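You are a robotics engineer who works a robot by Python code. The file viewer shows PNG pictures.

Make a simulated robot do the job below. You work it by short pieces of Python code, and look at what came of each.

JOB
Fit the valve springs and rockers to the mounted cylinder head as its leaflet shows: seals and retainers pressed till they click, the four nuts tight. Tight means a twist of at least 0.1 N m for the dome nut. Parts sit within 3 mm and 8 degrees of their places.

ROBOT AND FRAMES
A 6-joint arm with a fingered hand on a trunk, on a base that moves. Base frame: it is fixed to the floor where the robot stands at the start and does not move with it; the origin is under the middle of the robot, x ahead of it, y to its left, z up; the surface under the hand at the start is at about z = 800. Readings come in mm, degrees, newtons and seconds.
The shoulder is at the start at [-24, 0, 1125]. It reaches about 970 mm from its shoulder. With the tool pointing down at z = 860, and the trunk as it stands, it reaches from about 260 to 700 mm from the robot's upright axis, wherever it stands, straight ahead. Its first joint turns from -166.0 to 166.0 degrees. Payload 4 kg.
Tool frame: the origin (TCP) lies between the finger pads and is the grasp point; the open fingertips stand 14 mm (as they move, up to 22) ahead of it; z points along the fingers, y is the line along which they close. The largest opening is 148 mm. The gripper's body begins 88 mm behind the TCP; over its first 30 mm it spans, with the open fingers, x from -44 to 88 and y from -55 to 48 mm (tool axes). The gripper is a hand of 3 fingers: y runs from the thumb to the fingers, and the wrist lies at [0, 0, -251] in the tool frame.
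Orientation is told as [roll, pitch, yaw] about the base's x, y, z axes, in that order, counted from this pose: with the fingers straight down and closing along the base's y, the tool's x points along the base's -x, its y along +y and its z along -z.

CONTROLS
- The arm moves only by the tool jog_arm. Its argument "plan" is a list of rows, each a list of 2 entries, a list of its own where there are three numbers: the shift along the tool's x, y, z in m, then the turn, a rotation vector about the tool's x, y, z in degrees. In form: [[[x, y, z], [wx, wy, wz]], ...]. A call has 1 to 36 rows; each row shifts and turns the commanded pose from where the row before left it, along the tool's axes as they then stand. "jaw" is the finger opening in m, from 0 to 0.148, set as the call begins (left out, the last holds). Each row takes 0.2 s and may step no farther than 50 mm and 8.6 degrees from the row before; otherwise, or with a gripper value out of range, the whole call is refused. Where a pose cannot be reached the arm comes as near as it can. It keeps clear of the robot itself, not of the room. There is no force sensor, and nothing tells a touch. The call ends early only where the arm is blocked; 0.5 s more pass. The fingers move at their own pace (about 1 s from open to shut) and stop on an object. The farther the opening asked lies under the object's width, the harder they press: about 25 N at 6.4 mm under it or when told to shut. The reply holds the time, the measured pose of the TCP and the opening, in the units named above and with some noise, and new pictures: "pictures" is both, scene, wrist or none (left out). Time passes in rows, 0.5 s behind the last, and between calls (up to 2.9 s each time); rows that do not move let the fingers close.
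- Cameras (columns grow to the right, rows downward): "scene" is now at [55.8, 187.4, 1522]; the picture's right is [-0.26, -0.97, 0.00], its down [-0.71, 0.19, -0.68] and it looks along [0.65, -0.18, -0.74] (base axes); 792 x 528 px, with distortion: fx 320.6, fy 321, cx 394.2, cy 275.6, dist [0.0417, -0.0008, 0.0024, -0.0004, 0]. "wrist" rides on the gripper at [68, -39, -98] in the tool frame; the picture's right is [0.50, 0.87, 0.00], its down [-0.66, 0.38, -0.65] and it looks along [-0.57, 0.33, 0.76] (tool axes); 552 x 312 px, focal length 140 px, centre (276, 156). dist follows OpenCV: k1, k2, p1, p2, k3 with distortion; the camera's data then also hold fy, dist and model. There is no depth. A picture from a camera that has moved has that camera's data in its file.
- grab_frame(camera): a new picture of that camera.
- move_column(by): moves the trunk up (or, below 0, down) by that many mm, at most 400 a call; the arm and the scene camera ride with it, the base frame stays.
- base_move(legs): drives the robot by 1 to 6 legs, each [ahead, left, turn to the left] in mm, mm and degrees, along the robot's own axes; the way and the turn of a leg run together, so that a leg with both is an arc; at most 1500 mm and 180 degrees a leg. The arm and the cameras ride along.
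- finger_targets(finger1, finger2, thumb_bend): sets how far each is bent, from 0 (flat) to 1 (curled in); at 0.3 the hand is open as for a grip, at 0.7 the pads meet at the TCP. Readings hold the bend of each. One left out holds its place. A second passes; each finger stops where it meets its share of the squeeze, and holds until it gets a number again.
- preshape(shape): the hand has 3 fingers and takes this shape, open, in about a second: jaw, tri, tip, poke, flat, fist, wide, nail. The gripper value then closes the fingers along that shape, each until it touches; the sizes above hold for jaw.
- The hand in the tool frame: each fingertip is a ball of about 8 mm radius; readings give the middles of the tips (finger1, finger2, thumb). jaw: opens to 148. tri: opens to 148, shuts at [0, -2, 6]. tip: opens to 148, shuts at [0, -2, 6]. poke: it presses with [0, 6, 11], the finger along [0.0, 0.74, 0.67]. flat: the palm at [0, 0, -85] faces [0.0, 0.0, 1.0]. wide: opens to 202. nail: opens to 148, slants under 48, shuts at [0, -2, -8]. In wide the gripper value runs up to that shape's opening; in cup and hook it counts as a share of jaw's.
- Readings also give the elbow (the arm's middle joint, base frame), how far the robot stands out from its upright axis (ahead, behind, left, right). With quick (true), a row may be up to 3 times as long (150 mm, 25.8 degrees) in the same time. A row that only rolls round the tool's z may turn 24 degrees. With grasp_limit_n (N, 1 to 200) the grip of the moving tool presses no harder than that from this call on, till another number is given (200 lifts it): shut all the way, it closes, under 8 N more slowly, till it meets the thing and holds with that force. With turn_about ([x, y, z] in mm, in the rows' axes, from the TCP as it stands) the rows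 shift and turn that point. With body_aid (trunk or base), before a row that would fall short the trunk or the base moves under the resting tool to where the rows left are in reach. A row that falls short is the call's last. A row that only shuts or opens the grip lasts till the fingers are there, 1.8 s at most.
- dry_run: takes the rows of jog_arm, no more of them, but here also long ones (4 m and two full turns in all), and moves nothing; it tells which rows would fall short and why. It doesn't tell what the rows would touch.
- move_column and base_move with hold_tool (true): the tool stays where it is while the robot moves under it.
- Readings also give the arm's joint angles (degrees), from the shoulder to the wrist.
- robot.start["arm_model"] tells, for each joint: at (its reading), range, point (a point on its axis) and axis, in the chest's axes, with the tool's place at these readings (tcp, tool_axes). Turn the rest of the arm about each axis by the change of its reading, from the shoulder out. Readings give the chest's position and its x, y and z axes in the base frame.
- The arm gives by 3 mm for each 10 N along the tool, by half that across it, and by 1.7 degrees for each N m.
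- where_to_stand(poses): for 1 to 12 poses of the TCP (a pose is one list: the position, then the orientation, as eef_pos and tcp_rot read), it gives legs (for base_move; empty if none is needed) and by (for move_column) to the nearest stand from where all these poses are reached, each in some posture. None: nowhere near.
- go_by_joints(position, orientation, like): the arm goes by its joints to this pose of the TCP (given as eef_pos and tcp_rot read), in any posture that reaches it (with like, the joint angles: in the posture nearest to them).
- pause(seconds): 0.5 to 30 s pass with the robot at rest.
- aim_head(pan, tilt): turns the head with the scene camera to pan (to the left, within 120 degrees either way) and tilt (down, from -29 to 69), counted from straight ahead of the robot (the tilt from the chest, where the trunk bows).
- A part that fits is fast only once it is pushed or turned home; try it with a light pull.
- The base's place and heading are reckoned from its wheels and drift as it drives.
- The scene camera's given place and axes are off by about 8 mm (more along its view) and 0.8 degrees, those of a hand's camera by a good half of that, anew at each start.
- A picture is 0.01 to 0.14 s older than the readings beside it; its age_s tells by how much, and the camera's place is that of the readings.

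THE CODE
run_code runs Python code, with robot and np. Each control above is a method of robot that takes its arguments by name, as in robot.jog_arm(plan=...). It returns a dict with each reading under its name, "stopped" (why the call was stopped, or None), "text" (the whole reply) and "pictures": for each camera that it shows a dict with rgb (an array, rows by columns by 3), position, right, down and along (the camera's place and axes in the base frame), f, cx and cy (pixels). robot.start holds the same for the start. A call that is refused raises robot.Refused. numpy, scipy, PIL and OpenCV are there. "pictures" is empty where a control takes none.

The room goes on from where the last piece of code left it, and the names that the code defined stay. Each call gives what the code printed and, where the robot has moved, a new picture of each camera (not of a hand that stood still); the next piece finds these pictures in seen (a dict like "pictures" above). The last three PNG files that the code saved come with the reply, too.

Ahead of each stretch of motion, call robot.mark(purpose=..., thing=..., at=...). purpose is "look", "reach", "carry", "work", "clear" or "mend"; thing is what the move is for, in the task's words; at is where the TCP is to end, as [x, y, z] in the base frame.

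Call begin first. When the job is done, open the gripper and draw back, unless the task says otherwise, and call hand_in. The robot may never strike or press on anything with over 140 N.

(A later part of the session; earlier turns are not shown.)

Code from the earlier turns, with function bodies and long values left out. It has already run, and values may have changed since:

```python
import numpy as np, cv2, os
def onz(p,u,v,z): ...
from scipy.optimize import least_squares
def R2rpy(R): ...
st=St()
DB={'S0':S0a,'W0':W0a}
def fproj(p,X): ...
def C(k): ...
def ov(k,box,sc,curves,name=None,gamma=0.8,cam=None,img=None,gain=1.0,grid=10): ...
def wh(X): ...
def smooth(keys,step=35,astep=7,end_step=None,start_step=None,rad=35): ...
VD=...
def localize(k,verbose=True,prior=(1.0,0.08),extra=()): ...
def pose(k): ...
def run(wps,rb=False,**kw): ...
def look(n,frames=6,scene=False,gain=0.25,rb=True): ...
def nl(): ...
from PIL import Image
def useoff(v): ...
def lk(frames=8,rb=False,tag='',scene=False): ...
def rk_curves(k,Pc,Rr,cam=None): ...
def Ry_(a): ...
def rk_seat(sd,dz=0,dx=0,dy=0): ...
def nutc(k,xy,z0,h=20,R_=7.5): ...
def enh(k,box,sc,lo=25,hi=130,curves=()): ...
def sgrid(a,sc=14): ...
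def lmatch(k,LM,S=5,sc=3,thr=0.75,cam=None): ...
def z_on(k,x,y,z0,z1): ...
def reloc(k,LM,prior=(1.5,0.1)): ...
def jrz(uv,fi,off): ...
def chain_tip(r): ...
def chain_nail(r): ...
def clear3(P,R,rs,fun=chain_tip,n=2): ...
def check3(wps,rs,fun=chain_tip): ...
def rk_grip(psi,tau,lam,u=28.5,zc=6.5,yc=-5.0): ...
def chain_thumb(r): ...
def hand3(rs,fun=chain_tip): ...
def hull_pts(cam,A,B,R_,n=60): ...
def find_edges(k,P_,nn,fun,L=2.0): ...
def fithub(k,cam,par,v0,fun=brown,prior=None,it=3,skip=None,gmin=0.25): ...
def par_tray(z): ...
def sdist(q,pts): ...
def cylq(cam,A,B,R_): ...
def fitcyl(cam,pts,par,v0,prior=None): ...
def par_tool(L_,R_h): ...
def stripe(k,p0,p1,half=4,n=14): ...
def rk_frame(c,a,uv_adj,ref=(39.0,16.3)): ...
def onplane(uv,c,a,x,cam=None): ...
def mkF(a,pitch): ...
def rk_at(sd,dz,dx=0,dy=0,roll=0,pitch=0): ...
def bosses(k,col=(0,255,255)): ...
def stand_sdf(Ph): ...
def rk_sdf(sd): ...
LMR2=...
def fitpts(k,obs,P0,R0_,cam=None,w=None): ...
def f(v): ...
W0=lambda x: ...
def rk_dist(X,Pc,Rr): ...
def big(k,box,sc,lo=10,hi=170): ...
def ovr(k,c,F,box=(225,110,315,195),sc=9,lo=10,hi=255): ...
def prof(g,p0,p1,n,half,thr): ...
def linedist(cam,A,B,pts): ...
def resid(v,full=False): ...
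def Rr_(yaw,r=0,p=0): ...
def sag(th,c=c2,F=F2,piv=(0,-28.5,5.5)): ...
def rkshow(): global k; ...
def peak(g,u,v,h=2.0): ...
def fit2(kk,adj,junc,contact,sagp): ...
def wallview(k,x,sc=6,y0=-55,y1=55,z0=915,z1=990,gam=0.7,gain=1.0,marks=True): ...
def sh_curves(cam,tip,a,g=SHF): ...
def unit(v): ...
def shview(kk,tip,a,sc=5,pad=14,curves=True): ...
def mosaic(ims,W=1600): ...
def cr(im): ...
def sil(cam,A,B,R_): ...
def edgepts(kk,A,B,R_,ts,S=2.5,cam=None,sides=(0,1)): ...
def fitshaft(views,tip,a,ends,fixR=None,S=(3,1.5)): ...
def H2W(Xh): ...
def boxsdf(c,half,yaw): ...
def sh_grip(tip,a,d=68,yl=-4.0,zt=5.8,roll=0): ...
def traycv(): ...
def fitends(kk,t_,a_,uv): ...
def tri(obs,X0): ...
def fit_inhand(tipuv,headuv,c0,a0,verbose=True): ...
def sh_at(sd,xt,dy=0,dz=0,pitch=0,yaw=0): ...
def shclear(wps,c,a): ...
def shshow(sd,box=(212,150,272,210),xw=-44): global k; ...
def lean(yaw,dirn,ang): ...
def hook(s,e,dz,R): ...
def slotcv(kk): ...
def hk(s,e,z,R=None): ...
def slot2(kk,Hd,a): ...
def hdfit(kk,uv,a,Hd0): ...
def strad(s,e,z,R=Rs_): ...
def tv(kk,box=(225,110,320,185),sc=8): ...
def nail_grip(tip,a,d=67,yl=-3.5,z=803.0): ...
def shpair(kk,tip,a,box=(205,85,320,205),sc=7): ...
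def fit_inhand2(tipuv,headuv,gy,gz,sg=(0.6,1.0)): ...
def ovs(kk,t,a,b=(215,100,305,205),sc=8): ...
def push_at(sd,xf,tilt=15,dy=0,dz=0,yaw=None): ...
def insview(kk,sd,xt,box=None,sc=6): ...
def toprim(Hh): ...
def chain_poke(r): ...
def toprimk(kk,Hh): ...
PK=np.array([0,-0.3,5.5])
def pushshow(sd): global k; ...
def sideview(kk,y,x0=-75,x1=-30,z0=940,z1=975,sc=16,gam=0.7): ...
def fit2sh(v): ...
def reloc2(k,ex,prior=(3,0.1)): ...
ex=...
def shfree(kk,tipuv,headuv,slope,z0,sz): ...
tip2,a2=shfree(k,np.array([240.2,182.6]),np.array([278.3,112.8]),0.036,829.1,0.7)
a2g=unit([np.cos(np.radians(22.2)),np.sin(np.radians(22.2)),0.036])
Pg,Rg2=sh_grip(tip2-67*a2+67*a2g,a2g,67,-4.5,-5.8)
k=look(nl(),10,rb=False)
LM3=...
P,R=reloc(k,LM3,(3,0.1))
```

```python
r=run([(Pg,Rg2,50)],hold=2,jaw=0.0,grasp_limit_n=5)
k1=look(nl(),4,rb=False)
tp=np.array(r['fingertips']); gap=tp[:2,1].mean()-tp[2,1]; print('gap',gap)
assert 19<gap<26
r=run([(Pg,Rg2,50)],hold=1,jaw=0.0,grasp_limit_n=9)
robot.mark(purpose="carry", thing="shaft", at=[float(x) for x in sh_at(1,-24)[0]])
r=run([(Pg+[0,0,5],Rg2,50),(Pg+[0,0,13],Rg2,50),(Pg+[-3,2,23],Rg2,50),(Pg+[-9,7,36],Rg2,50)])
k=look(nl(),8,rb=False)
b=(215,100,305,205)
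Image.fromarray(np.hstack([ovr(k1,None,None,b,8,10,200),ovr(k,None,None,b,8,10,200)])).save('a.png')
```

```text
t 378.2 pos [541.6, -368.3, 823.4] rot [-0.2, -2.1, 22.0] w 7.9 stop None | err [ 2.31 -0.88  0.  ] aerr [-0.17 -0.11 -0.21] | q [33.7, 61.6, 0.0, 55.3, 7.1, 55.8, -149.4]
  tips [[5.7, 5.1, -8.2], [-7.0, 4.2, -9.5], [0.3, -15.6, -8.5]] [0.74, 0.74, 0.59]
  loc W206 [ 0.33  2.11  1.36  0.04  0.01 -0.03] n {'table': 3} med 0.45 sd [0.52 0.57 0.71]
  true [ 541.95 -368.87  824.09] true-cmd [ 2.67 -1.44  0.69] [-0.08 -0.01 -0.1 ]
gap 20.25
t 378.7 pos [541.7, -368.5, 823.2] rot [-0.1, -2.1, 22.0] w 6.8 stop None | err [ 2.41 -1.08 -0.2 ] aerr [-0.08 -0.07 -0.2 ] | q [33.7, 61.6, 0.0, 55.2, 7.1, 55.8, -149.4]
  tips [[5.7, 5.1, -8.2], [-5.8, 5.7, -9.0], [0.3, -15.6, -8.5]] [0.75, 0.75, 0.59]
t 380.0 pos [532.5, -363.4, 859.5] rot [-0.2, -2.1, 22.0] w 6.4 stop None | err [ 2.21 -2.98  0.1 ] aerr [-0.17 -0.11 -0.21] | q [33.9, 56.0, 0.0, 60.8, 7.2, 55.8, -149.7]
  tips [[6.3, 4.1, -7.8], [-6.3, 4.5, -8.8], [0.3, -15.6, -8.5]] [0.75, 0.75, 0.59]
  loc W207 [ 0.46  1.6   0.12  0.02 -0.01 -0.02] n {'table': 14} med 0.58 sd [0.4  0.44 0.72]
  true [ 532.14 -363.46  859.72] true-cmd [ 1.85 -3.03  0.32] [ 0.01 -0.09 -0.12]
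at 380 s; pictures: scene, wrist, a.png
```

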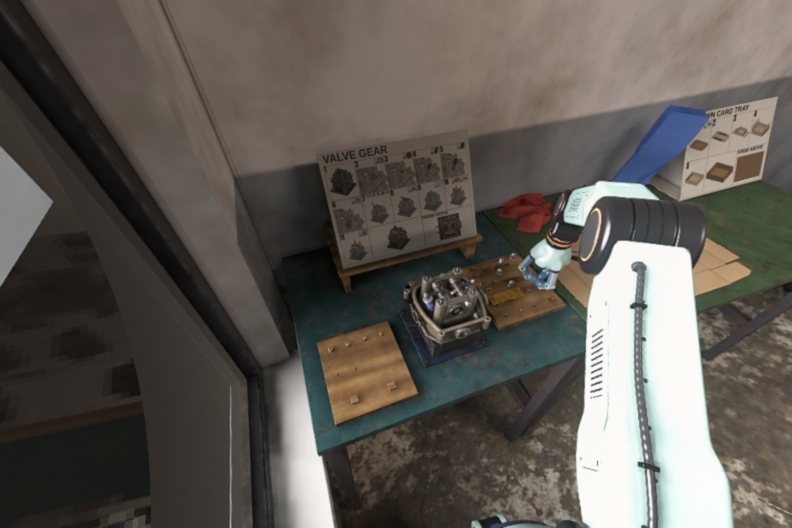

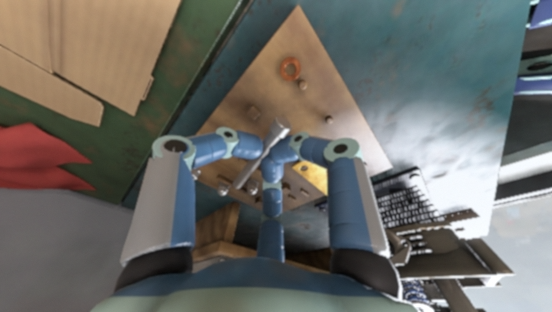

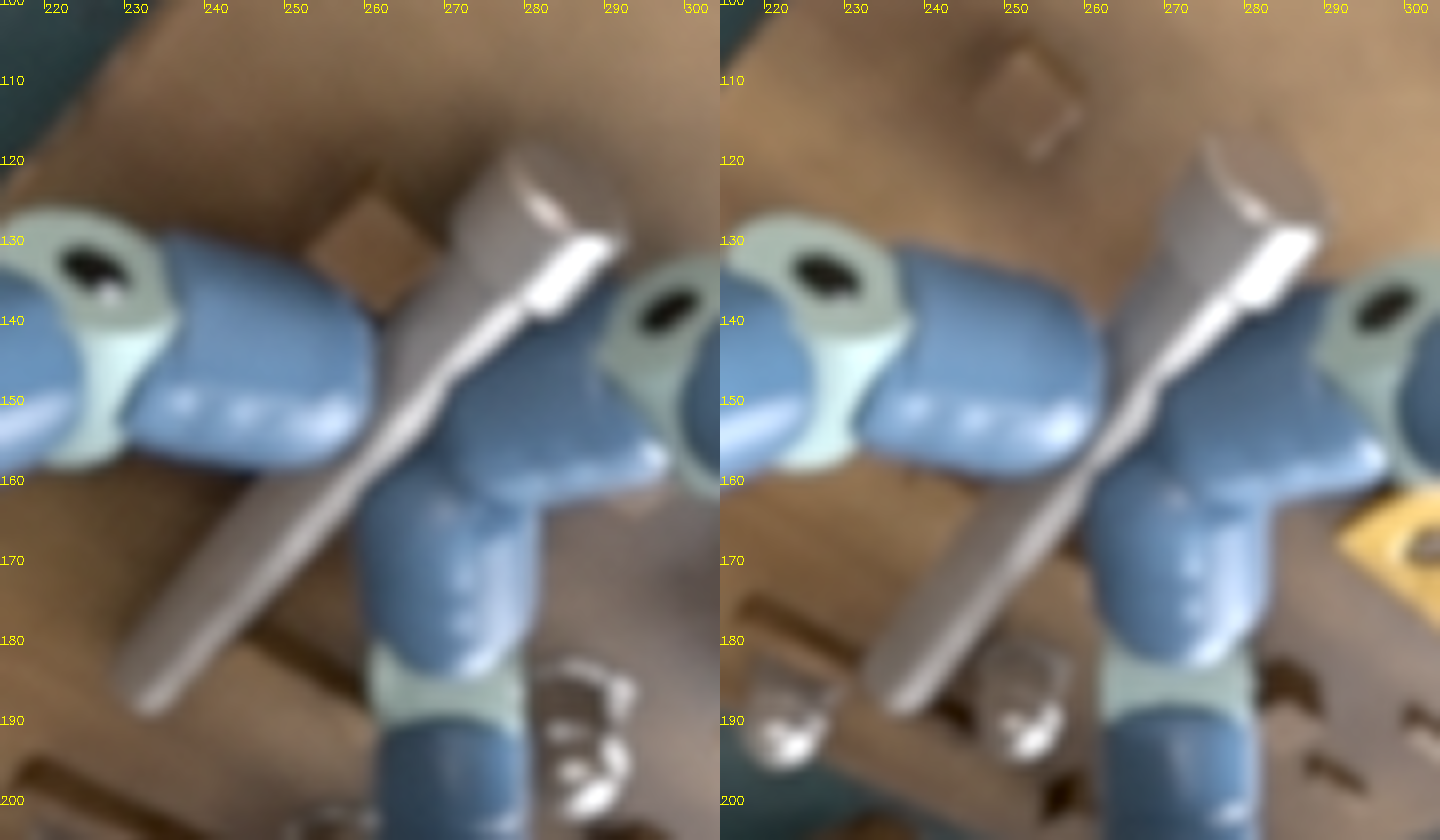

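```python
cS1,aS1=fit_inhand2(np.array([236.5,185.6]),np.array([281.8,123.3]),-5.4,-5.9)
useoff((1.8,-2.0,0.8))
keys=[(st.P.copy(),st.R.copy()),(np.array([470,-315,900.]),lean(17,195,4)),(np.array([385,-230,945.]),lean(11,188,6)),(np.array([360,-180,962.]),lean(8,186,6))]
wps=smooth(keys,34,8,20,18,rad=50)
for w_ in wps: print(w_[0].round(1),np.round(R2rpy(w_[1]),1))
check3(wps,(8,8,15),chain_nail); print(shclear(wps,cS1,aS1))
r=run(wps)
k1=k; k=lk(8,tag='shaft2 carry')
Image.fromarray(np.hstack([ovs(k1,cS1,aS1),ovs(k,cS1,aS1)])).save('a.png')
```

```text
[-67.07  -7.61   1.5 ] [-0.99 -0.02  0.1 ] grip [ 0.  -6.3 -5.1] [ 0.2  0.2  0.4  0.3 -1.4  0.8] [0.64 0.35 0.57 0.01 0.01]
[ 515.8 -349.8  867.5] [-0.1 -2.5 20.9]
[ 493.7 -332.9  883.1] [-0.1 -3.2 19. ]
[ 471.3 -314.3  897.9] [-0.1 -4.  17.1]
[ 449.2 -294.1  910.9] [-0.2 -4.5 15.5]
[ 427.6 -272.6  922.4] [-0.3 -5.  14. ]
[ 406.  -251.   933.9] [-0.3 -5.5 12.5]
[ 386.1 -227.7  944.9] [-0.3 -6.  11. ]
[ 370.5 -201.   954.9] [-0.3 -6.   9.3]
[ 360. -180.  962.] [-0.2 -6.   8. ]
rows 9 min clear (36.3, 'plate', 'f1l2') at row 0
[(np.float64(27.0), 'rtray', 0), (np.float64(35.4), 'cboss', 8), (np.float64(37.5), 'rtray', 1), (np.float64(52.9), 'cboss', 7)]
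t 382.3 pos [363.2, -180.9, 961.8] rot [-0.4, -6.3, 7.8] w 6.4 stop None | err [ 3.2 -0.9 -0.2] aerr [-0.15 -0.33 -0.23] | q [28.0, 13.5, 0.0, 122.7, 13.0, 32.3, -136.3]
  tips [[6.3, 4.1, -7.8], [-6.3, 4.5, -8.8], [0.3, -15.6, -8.5]] [0.75, 0.75, 0.59]
  loc W208 [ 0.38  0.06 -1.02 -0.05 -0.01  0.18] n {'table': 80} med 0.35 sd [0.34 0.36 0.31]
  true [ 362.61 -181.63  960.92] true-cmd [ 2.61 -1.63 -1.08] [-0.24 -0.31  0.13]
  raw offset [ 4.41 -3.63 -0.28] shaft2 carry
at 382 s; pictures: scene, wrist, a.png
```

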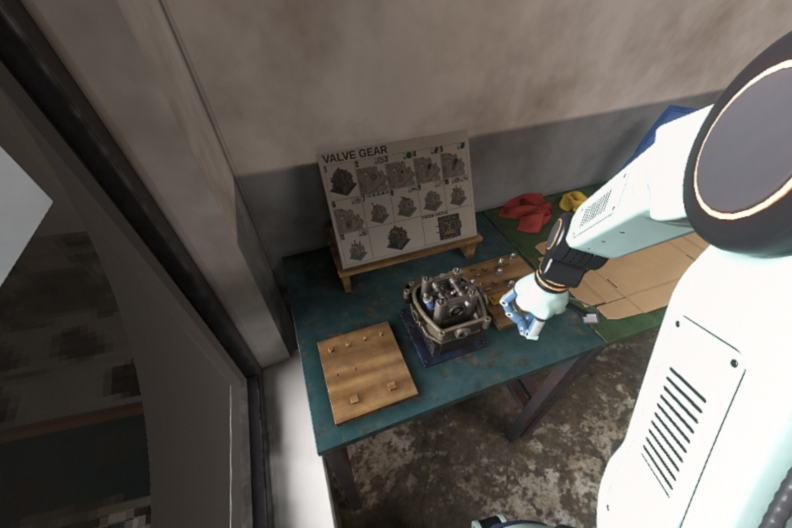

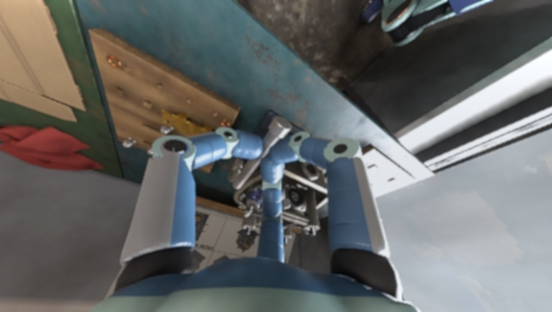

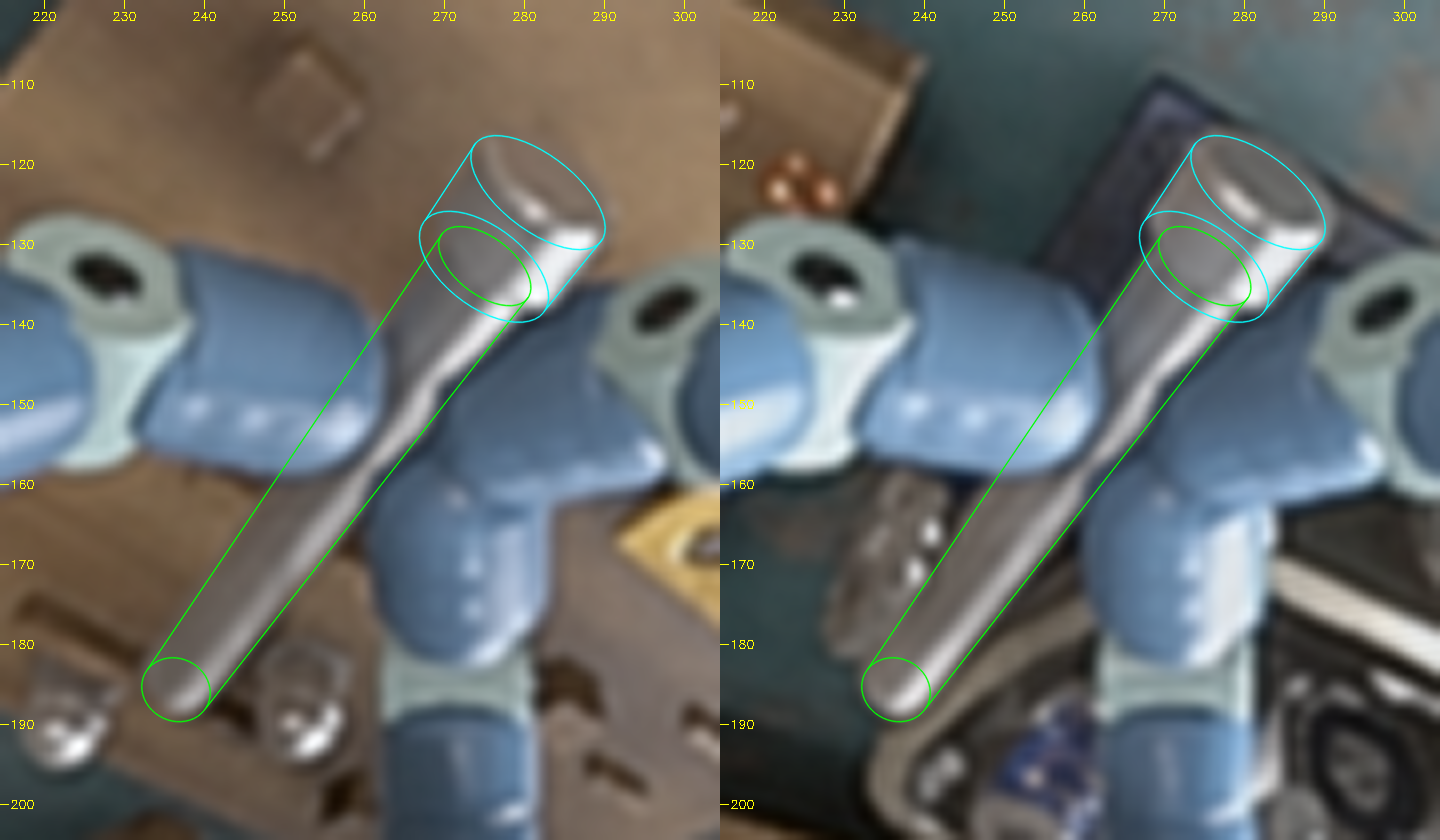

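```python
useoff((1.8,-3.2,1.5))
w=sh_at(1,-53); print(w[0],R2rpy(w[1]))
keys=[(st.P.copy(),st.R.copy()),(sh_at(1,-72,-50,9)[0],w[1]),(sh_at(1,-70,-8,4)[0],w[1]),(sh_at(1,-62,0,0.5)[0],w[1]),w[:2]]
wps=smooth(keys,28,8,5,18,rad=15)
for w_ in wps: print(w_[0].round(1),np.round(R2rpy(w_[1]),1))
check3(wps,(8,8,15),chain_nail); print(shclear(wps,cS1,aS1))
for ins in (15,18,20): q=sh_at(1,-44+ins); print(ins,clear3(q[0],q[1],(8,8,15),chain_nail,2),clear3(q[0],q[1],(17.5,)*3,chain_nail,1))
r=run(wps)
shshow(1,(215,165,270,215))
```

```text
[369.73 -49.81 950.9 ] [-0.11 -5.63  5.98]
[ 358.7 -161.2  962. ] [-0.2 -5.9  7.5]
[ 357.2 -136.5  961.1] [-0.2 -5.8  6.9]
[ 355.7 -111.9  960.2] [-0.1 -5.7  6.2]
[354.5 -87.2 958.2] [-0.1 -5.6  6. ]
[353.7 -66.7 955.8] [-0.1 -5.6  6. ]
[357.3 -54.6 953. ] [-0.1 -5.6  6. ]
[364.3 -50.3 951.2] [-0.1 -5.6  6. ]
[369.7 -49.8 950.9] [-0.1 -5.6  6. ]
rows 8 min clear (30.6, 'tower', 'f1l1') at row 7
[(np.float64(2.5), 'wall', 7), (np.float64(8.0), 'wall', 6), (np.float64(15.2), 'wall', 5), (np.float64(19.1), 'tower', 2)]
15 [(10.4, 'tower', 'f1l1'), (13.8, 'stud', 'f1l1')] [(6.0, 'tower', 'f1l1')]
18 [(7.8, 'tower', 'f1l1'), (11.3, 'stud', 'f1l1')] [(3.3, 'tower', 'f1l1')]
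20 [(6.2, 'tower', 'f1l1'), (9.8, 'stud', 'f1l1')] [(1.4, 'tower', 'f1l1')]
t 384.1 pos [370.3, -49.9, 949.8] rot [-0.4, -5.7, 6.2] w 6.4 stop None | err [ 0.57 -0.09 -1.1 ] aerr [-0.28 -0.1   0.19] | q [8.2, 10.9, 0.0, 128.6, 4.7, 27.4, -108.3]
  tips [[6.3, 4.1, -7.8], [-6.3, 4.5, -8.8], [0.3, -15.6, -8.5]] [0.75, 0.75, 0.59]
  loc W209 [-1.62  0.04 -0.49 -0.02 -0.01  0.05] n {'rim': 1, 'table': 49, 'leaf': 5} med 0.26 sd [0.16 0.29 0.33]
  true [370.24 -50.37 950.02] true-cmd [ 0.51 -0.56 -0.88] [-0.25 -0.22  0.25]
  raw offset [ 2.31 -3.76  0.62] shaft
tip in H [-52.53  22.52 955.37] axis [1. 0. 0.]
at 384 s; pictures: scene, wrist, a.png, c.png
```

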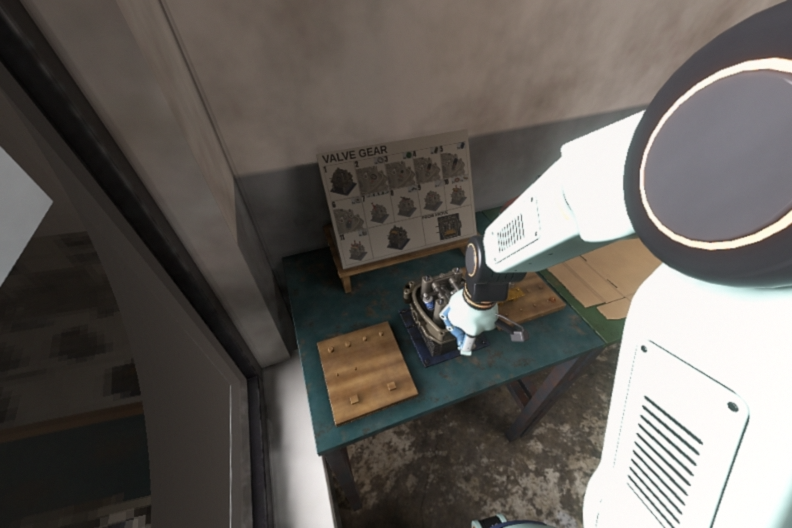

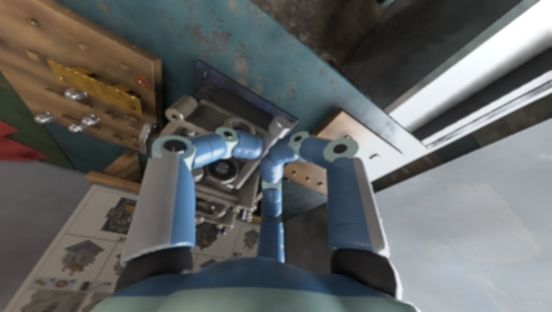

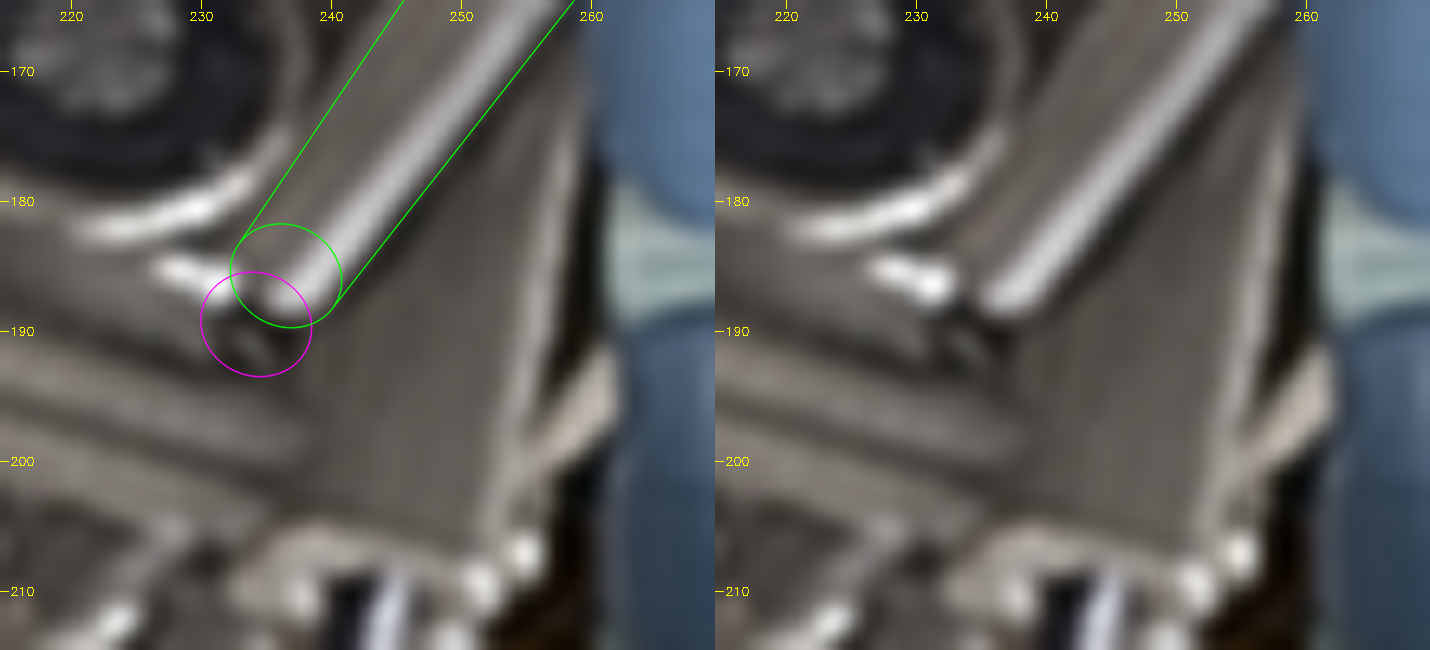

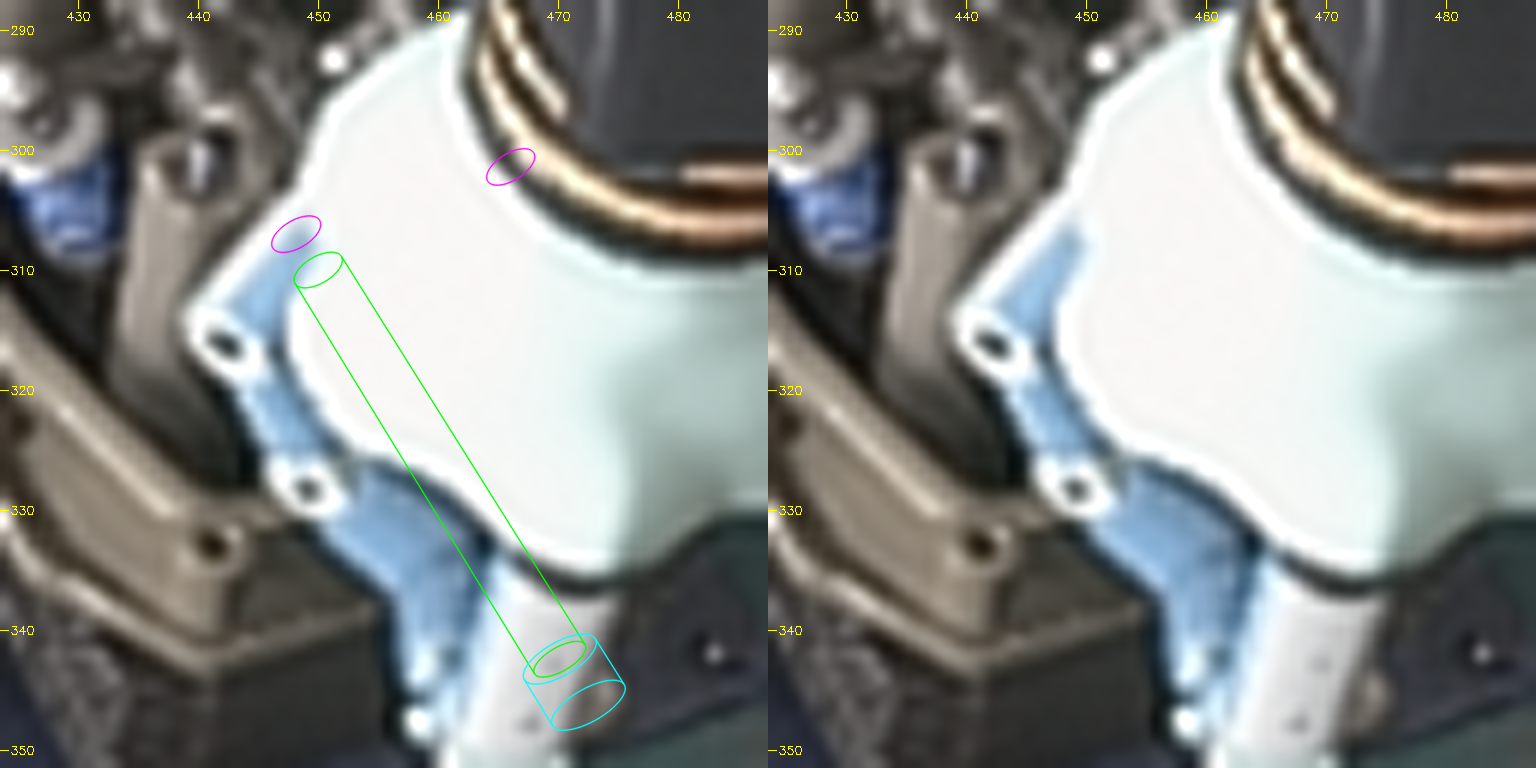

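```python
cS1,aS1=fit_inhand2(np.array([236.4,185.2]),np.array([281.8,123.3]),-5.6,-5.7)
useoff((2.0,-3.7,0.8))
r=run([sh_at(1,-49.5),sh_at(1,-47)])
shshow(1,(215,165,270,215))
```

```text
[-66.99  -7.86   1.94] [-0.99 -0.02  0.1 ] grip [ 0.  -6.4 -5. ] [ 0.2  0.1  0.3  0.3 -1.3  0.7] [0.64 0.35 0.57 0.01 0.01]
t 384.9 pos [376.2, -49.3, 950.2] rot [-0.4, -5.8, 6.2] w 6.4 stop None | err [ 0.47 -0.09 -0.81] aerr [-0.28  0.08  0.06] | q [7.9, 11.3, 0.0, 127.8, 4.5, 27.7, -107.9]
  tips [[6.3, 4.1, -7.8], [-6.3, 4.5, -8.8], [0.3, -15.6, -8.5]] [0.75, 0.75, 0.59]
  loc W210 [-1.07  0.06  0.53  0.   -0.06 -0.01] n {'rim': 1, 'table': 43, 'leaf': 5} med 0.2 sd [0.16 0.29 0.33]
  true [375.92 -49.   951.12] true-cmd [0.19 0.21 0.11] [-0.18 -0.03  0.13]
  raw offset [ 2.19 -3.49  0.91] shaft
tip in H [-46.78  23.16 956.15] axis [1. 0. 0.]
at 385 s; pictures: scene, wrist, a.png, c.png
```

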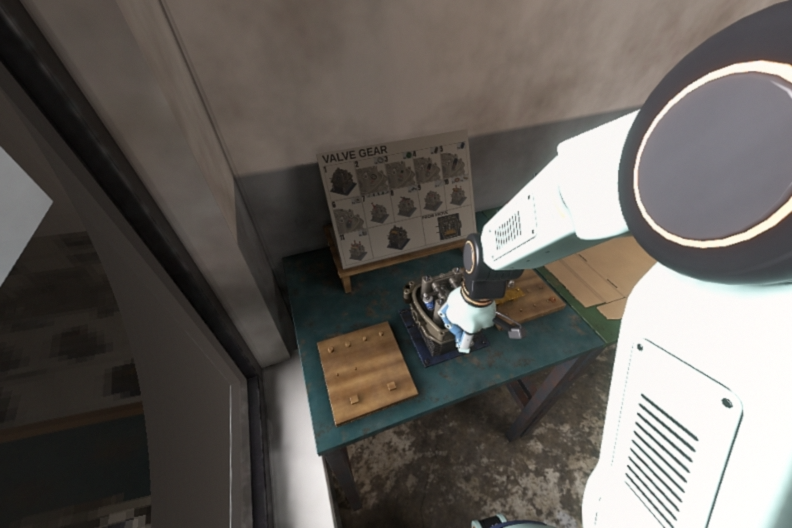

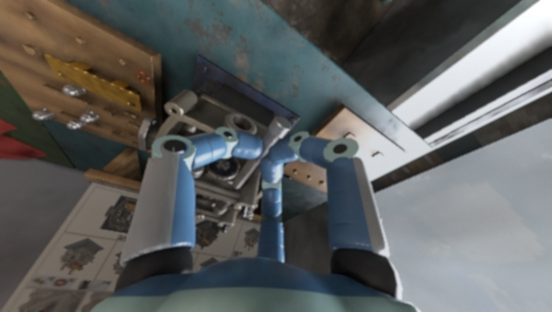

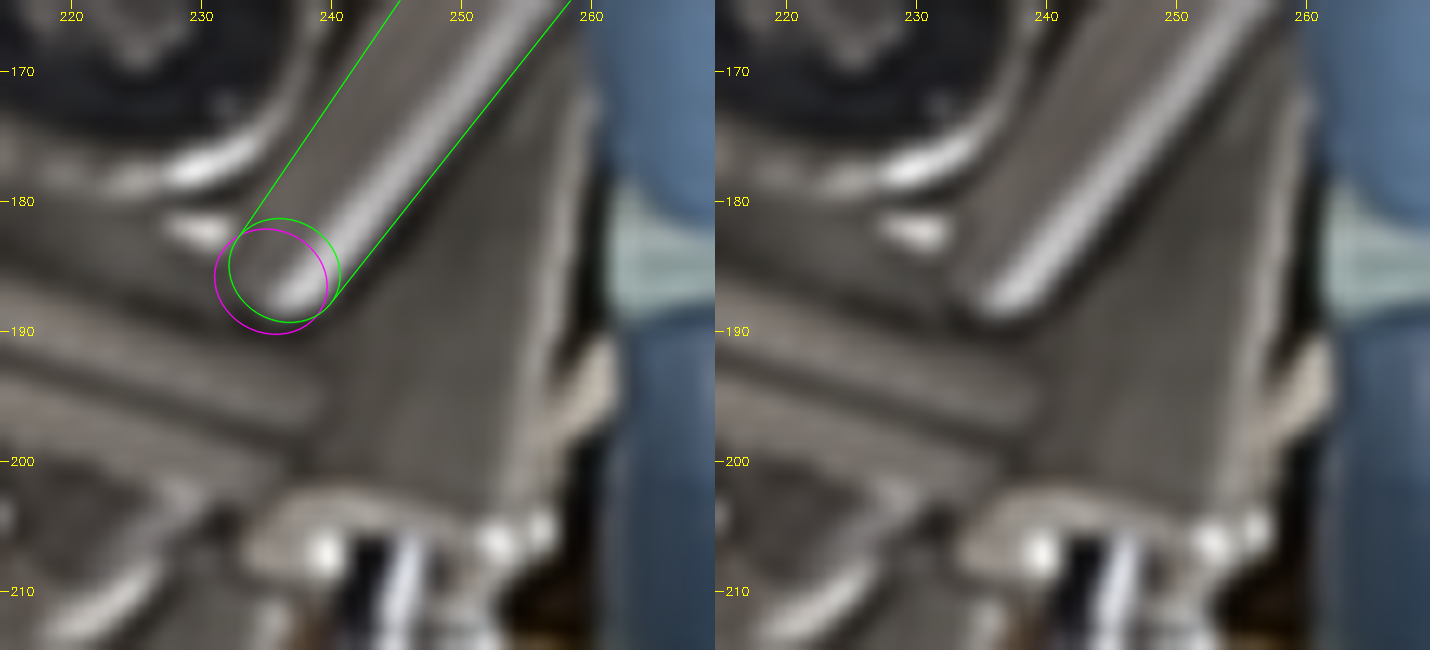

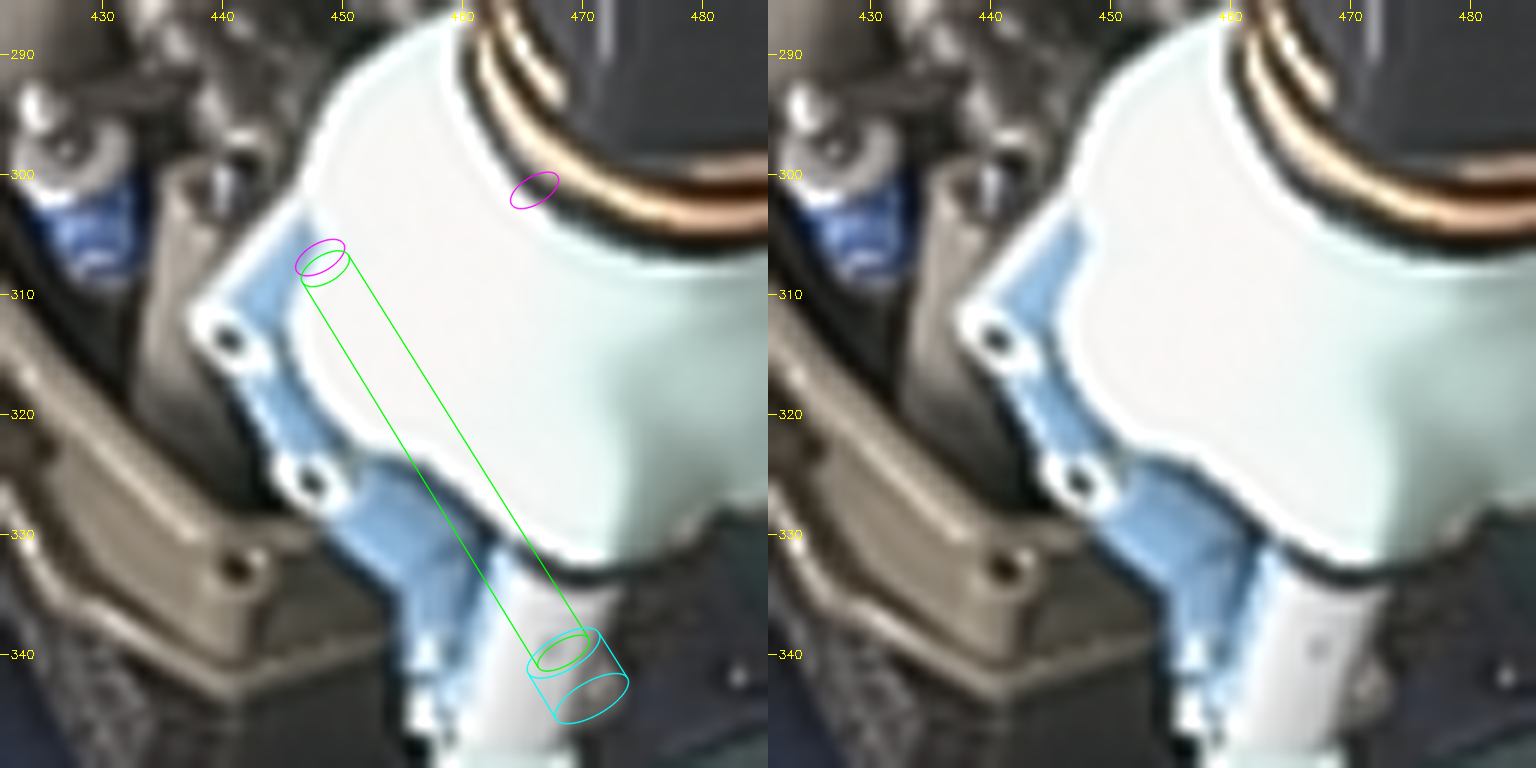

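```python
robot.mark(purpose="work", thing="shaft", at=[float(x) for x in sh_at(1,-24.5)[0]])
useoff((2.1,-3.5,0.9)); k0=k
r=run([sh_at(1,-44.5),sh_at(1,-42),sh_at(1,-39)])
shshow(1,(215,165,270,215))
Image.fromarray(np.hstack([ovs(k0,cS1,aS1),ovs(k,cS1,aS1)])).save('c.png')
```

```text
t 385.9 pos [384.8, -50.4, 950.8] rot [-0.4, -5.8, 6.1] w 6.4 stop None | err [ 1.1  -1.87 -0.21] aerr [-0.28  0.08 -0.04] | q [7.8, 12.1, 0.0, 126.3, 4.4, 28.4, -107.5]
  tips [[6.3, 4.1, -7.8], [-6.3, 4.5, -8.8], [0.3, -15.6, -8.5]] [0.75, 0.75, 0.59]
  loc W211 [ 0.13  1.14 -0.31  0.01 -0.06  0.04] n {'rim': 1, 'table': 42, 'leaf': 5} med 0.18 sd [0.16 0.28 0.33]
  true [384.   -48.9  951.36] true-cmd [ 0.3  -0.37  0.35] [-0.27  0.    0.11]
  raw offset [ 2.4  -3.87  1.25] shaft
tip in H [-38.72  22.55 956.35] axis [ 1.  0. -0.]
at 386 s; pictures: scene, wrist, a.png, c.png
```

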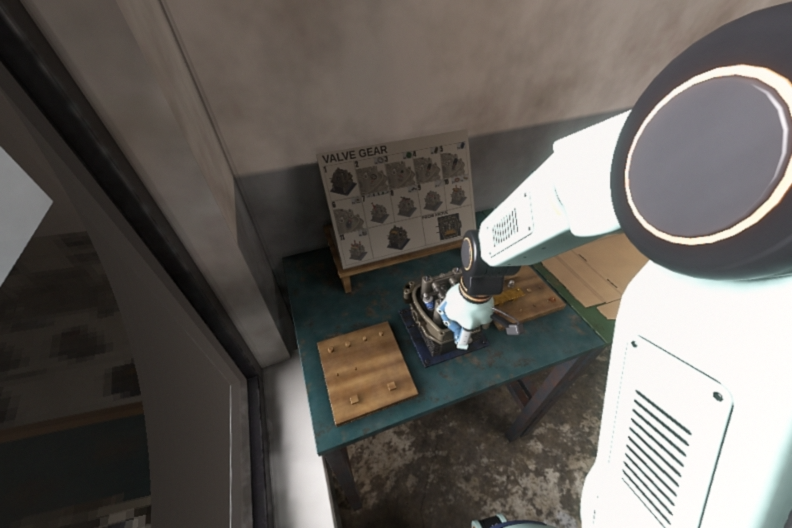

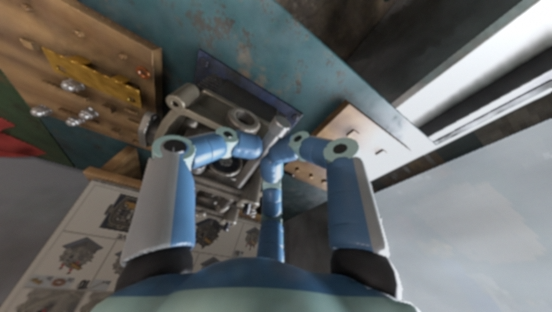

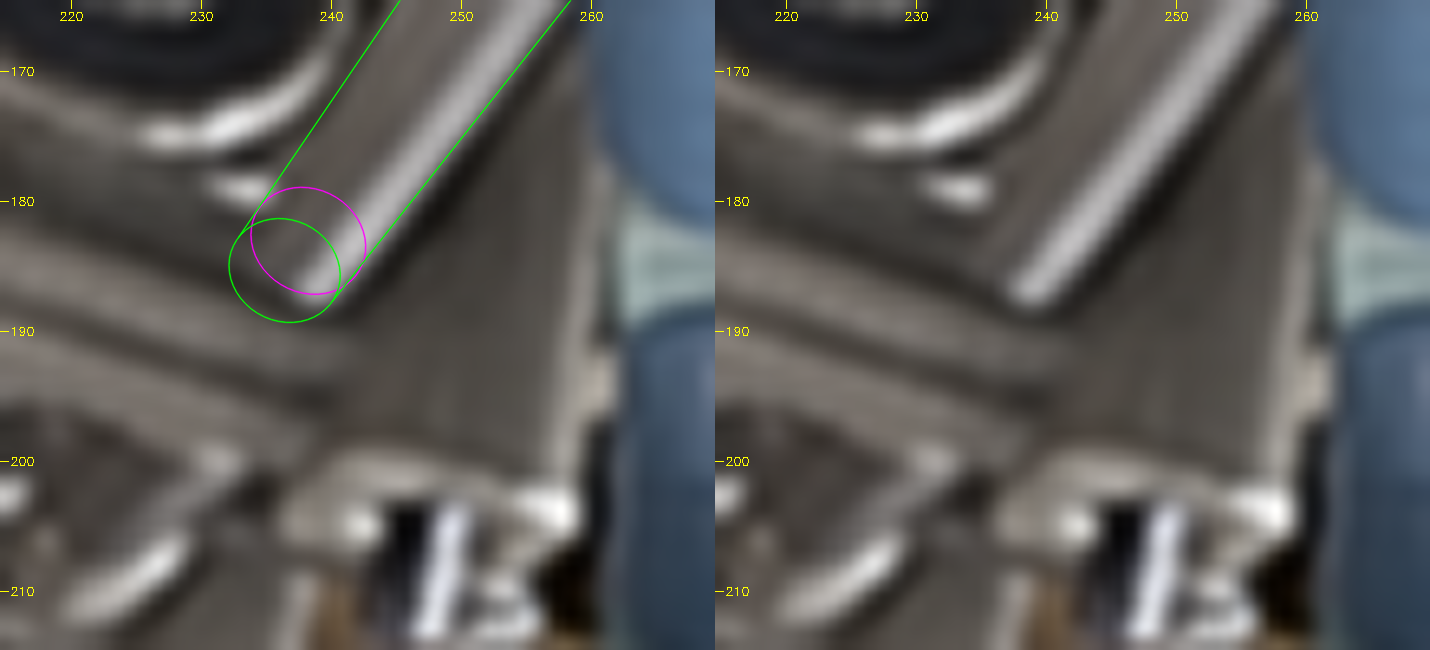

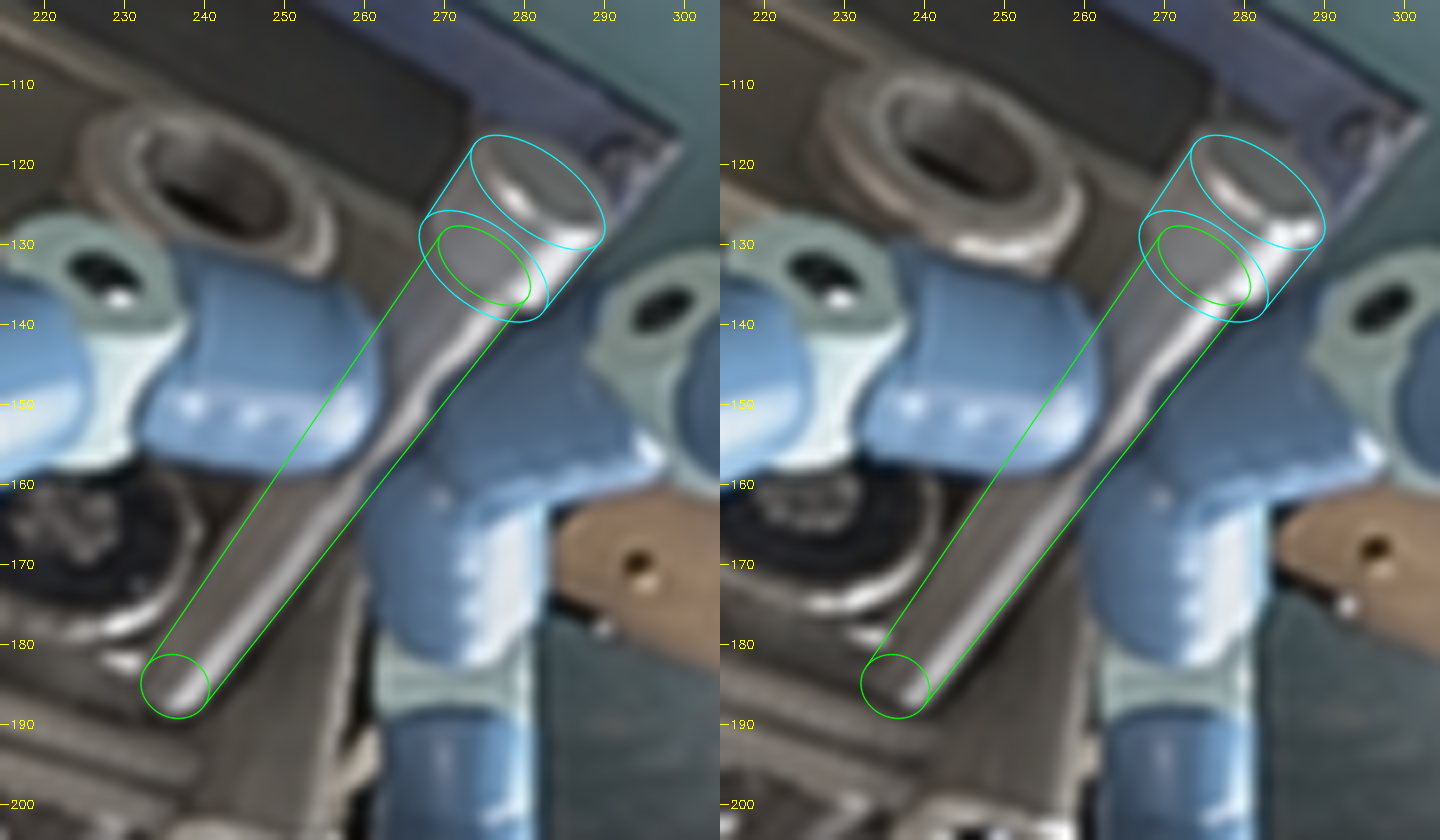

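```python
useoff((2.3,-3.7,1.3))
r=run([sh_at(1,-35),sh_at(1,-30),sh_at(1,-24.8)])
k=lk(6,tag='shaft2 in'); P,R=pose(k); print('tip',wh(P+R@cS1))
Image.fromarray(np.hstack([ovs(k0,cS1,aS1),ovs(k,cS1,aS1)])).save('c.png')
d=np.abs(DB[k]['f32'][112:140,268:295]-DB[k0]['f32'][112:140,268:295]).mean(); print('head diff',d)
```

```text
t 386.8 pos [399.9, -47.5, 950.3] rot [-0.4, -5.7, 6.1] w 6.4 stop None | err [ 2.05 -0.16 -0.71] aerr [-0.29  0.18 -0.04] | q [7.3, 13.6, 0.0, 123.7, 4.0, 29.5, -106.7]
  tips [[6.3, 4.1, -7.8], [-6.3, 4.5, -8.8], [0.3, -15.6, -8.5]] [0.75, 0.75, 0.59]
  loc W212 [-2.27 -0.92  0.32 -0.02 -0.03  0.01] n {'rim': 1, 'table': 35, 'leaf': 7} med 0.21 sd [0.16 0.27 0.32]
  true [397.06 -47.71 951.26] true-cmd [-0.79 -0.37  0.25] [-0.3   0.09  0.1 ]
  raw offset [ 1.51 -4.07  1.55] shaft2 in
tip [-25.6   22.64 956.15]
head diff 10.890248
at 387 s; pictures: scene, wrist, c.png
```

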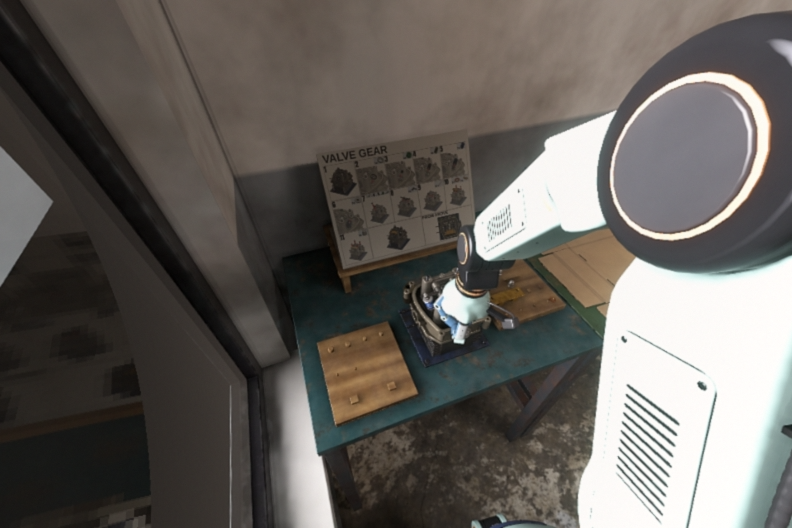

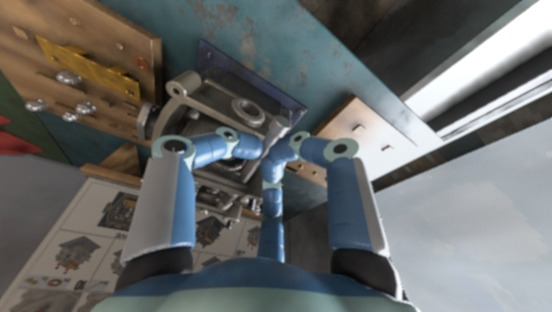

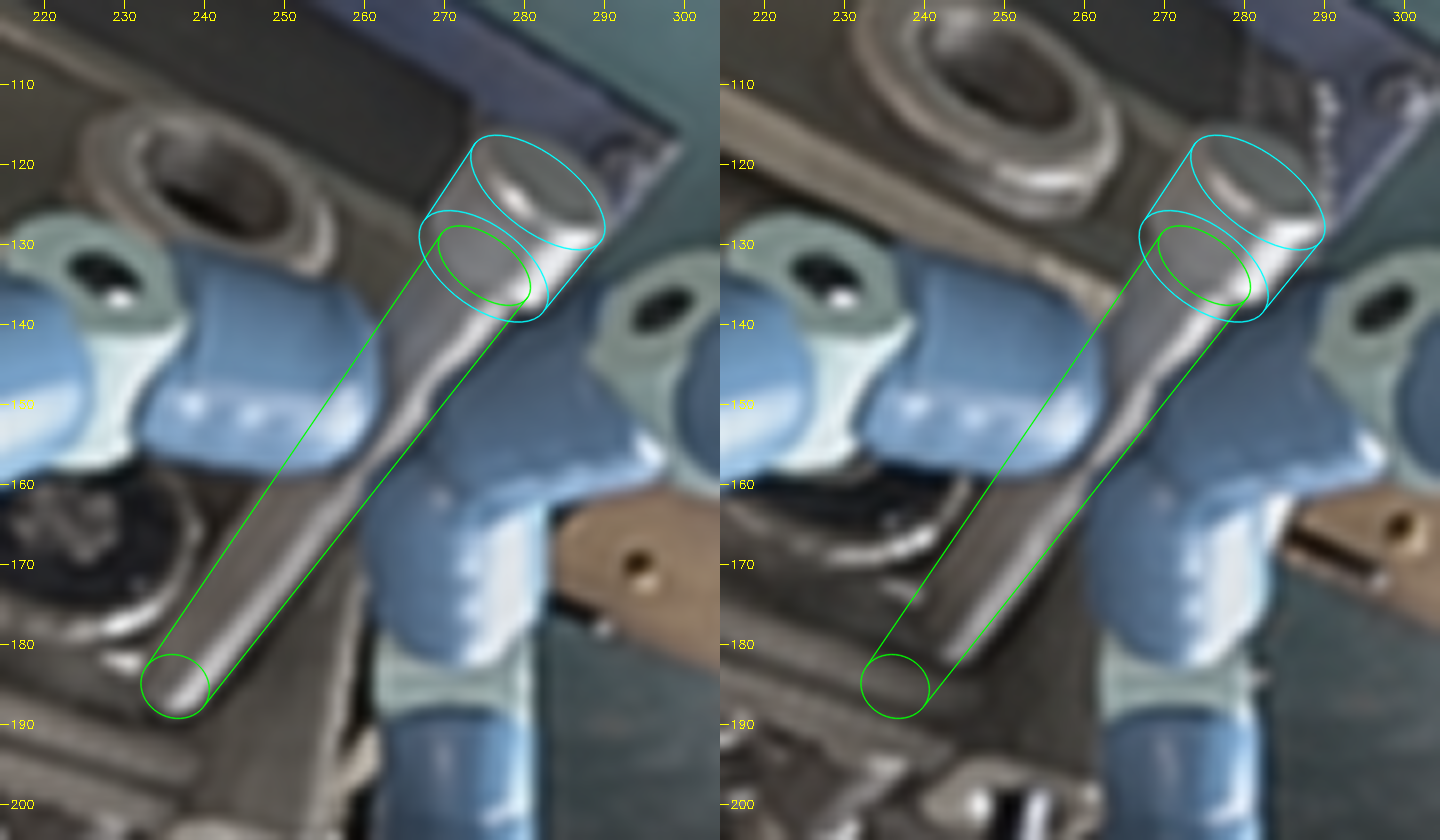

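```python
robot.mark(purpose="reach", thing="shaft", at=[float(x) for x in push_at(1,-124,12)[0]])
r=run([(st.P,st.R,50)],hold=2,jaw=0.020,grasp_limit_n=200)
P1=st.P.copy()
wps=[(P1+[-1,0,6],st.R,50),(P1+[-6,-1,18],st.R,50),(P1+[-18,-3,31],lean(-8,185,5),50),(P1+[-30,-5,36],lean(-30,185,6),50),(P1+[-40,-6,37],lean(-50,185,8),50)]
r=run(wps)
r=robot.preshape(shape='poke'); st.last=r
useoff((1.8,-1.8,0.5))
wps=[push_at(1,-133,10,0,20,-62),push_at(1,-135,11,0,8,-74),push_at(1,-134,12,0,-1,-84),push_at(1,-130,12,0,-4)]
r=run(wps)
k=lk(8,tag='behind head'); P,R=pose(k); print('ball',wh(P+R@PK))
Image.fromarray(insview(k,1,-25.6,(245,120,370,195),6)).save('a.png')
```

```text
t 388.2 pos [399.7, -47.5, 950.6] rot [-0.4, -5.8, 6.1] w 19.8 stop None | err [ 1.85 -0.16 -0.41] aerr [-0.28  0.08 -0.04] | q [7.3, 13.5, 0.0, 123.8, 4.0, 29.4, -106.7]
  tips [[16.5, 9.7, -7.7], [-15.6, 9.3, -8.1], [-0.5, -18.4, -8.3]] [0.7, 0.7, 0.58]
t 390.6 pos [358.1, -54.5, 987.0] rot [6.5, -4.7, -50.3] w 20.0 stop None | err [ 0.25 -1.16 -1.01] aerr [-0.14 -0.03 -0.04] | q [9.7, 3.5, 0.0, 131.0, 6.2, 30.3, -54.7]
  tips [[16.5, 9.7, -7.7], [-15.6, 9.3, -8.1], [-0.5, -18.4, -8.3]] [0.7, 0.7, 0.58]
t 394.0 pos [351.7, -58.6, 958.7] rot [12.0, -0.3, -85.0] w 0.0 stop None | err [ 0.2  -0.96  1.26] aerr [-0.3  -0.03  0.18] | q [11.2, 5.4, 0.0, 136.5, 13.3, 19.5, -28.1]
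  tips [[16.3, 8.9, -33.2], [-16.5, 8.5, -33.4], [0.0, 0.3, 5.9]] [0.78, 0.78, 0.9]
  loc W213 [ 0.68 -0.68 -0.28  0.02  0.11  0.08] n {'table': 95, 'leaf': 66} med 0.2 sd [0.14 0.19 0.34]
  true [350.22 -57.03 958.62] true-cmd [-1.28  0.6   1.18] [-0.23  0.06  0.25]
  raw offset [ 0.52 -1.2   1.68] behind head
ball [-139.23   23.49  953.18]
at 394 s; pictures: scene, wrist, a.png
```

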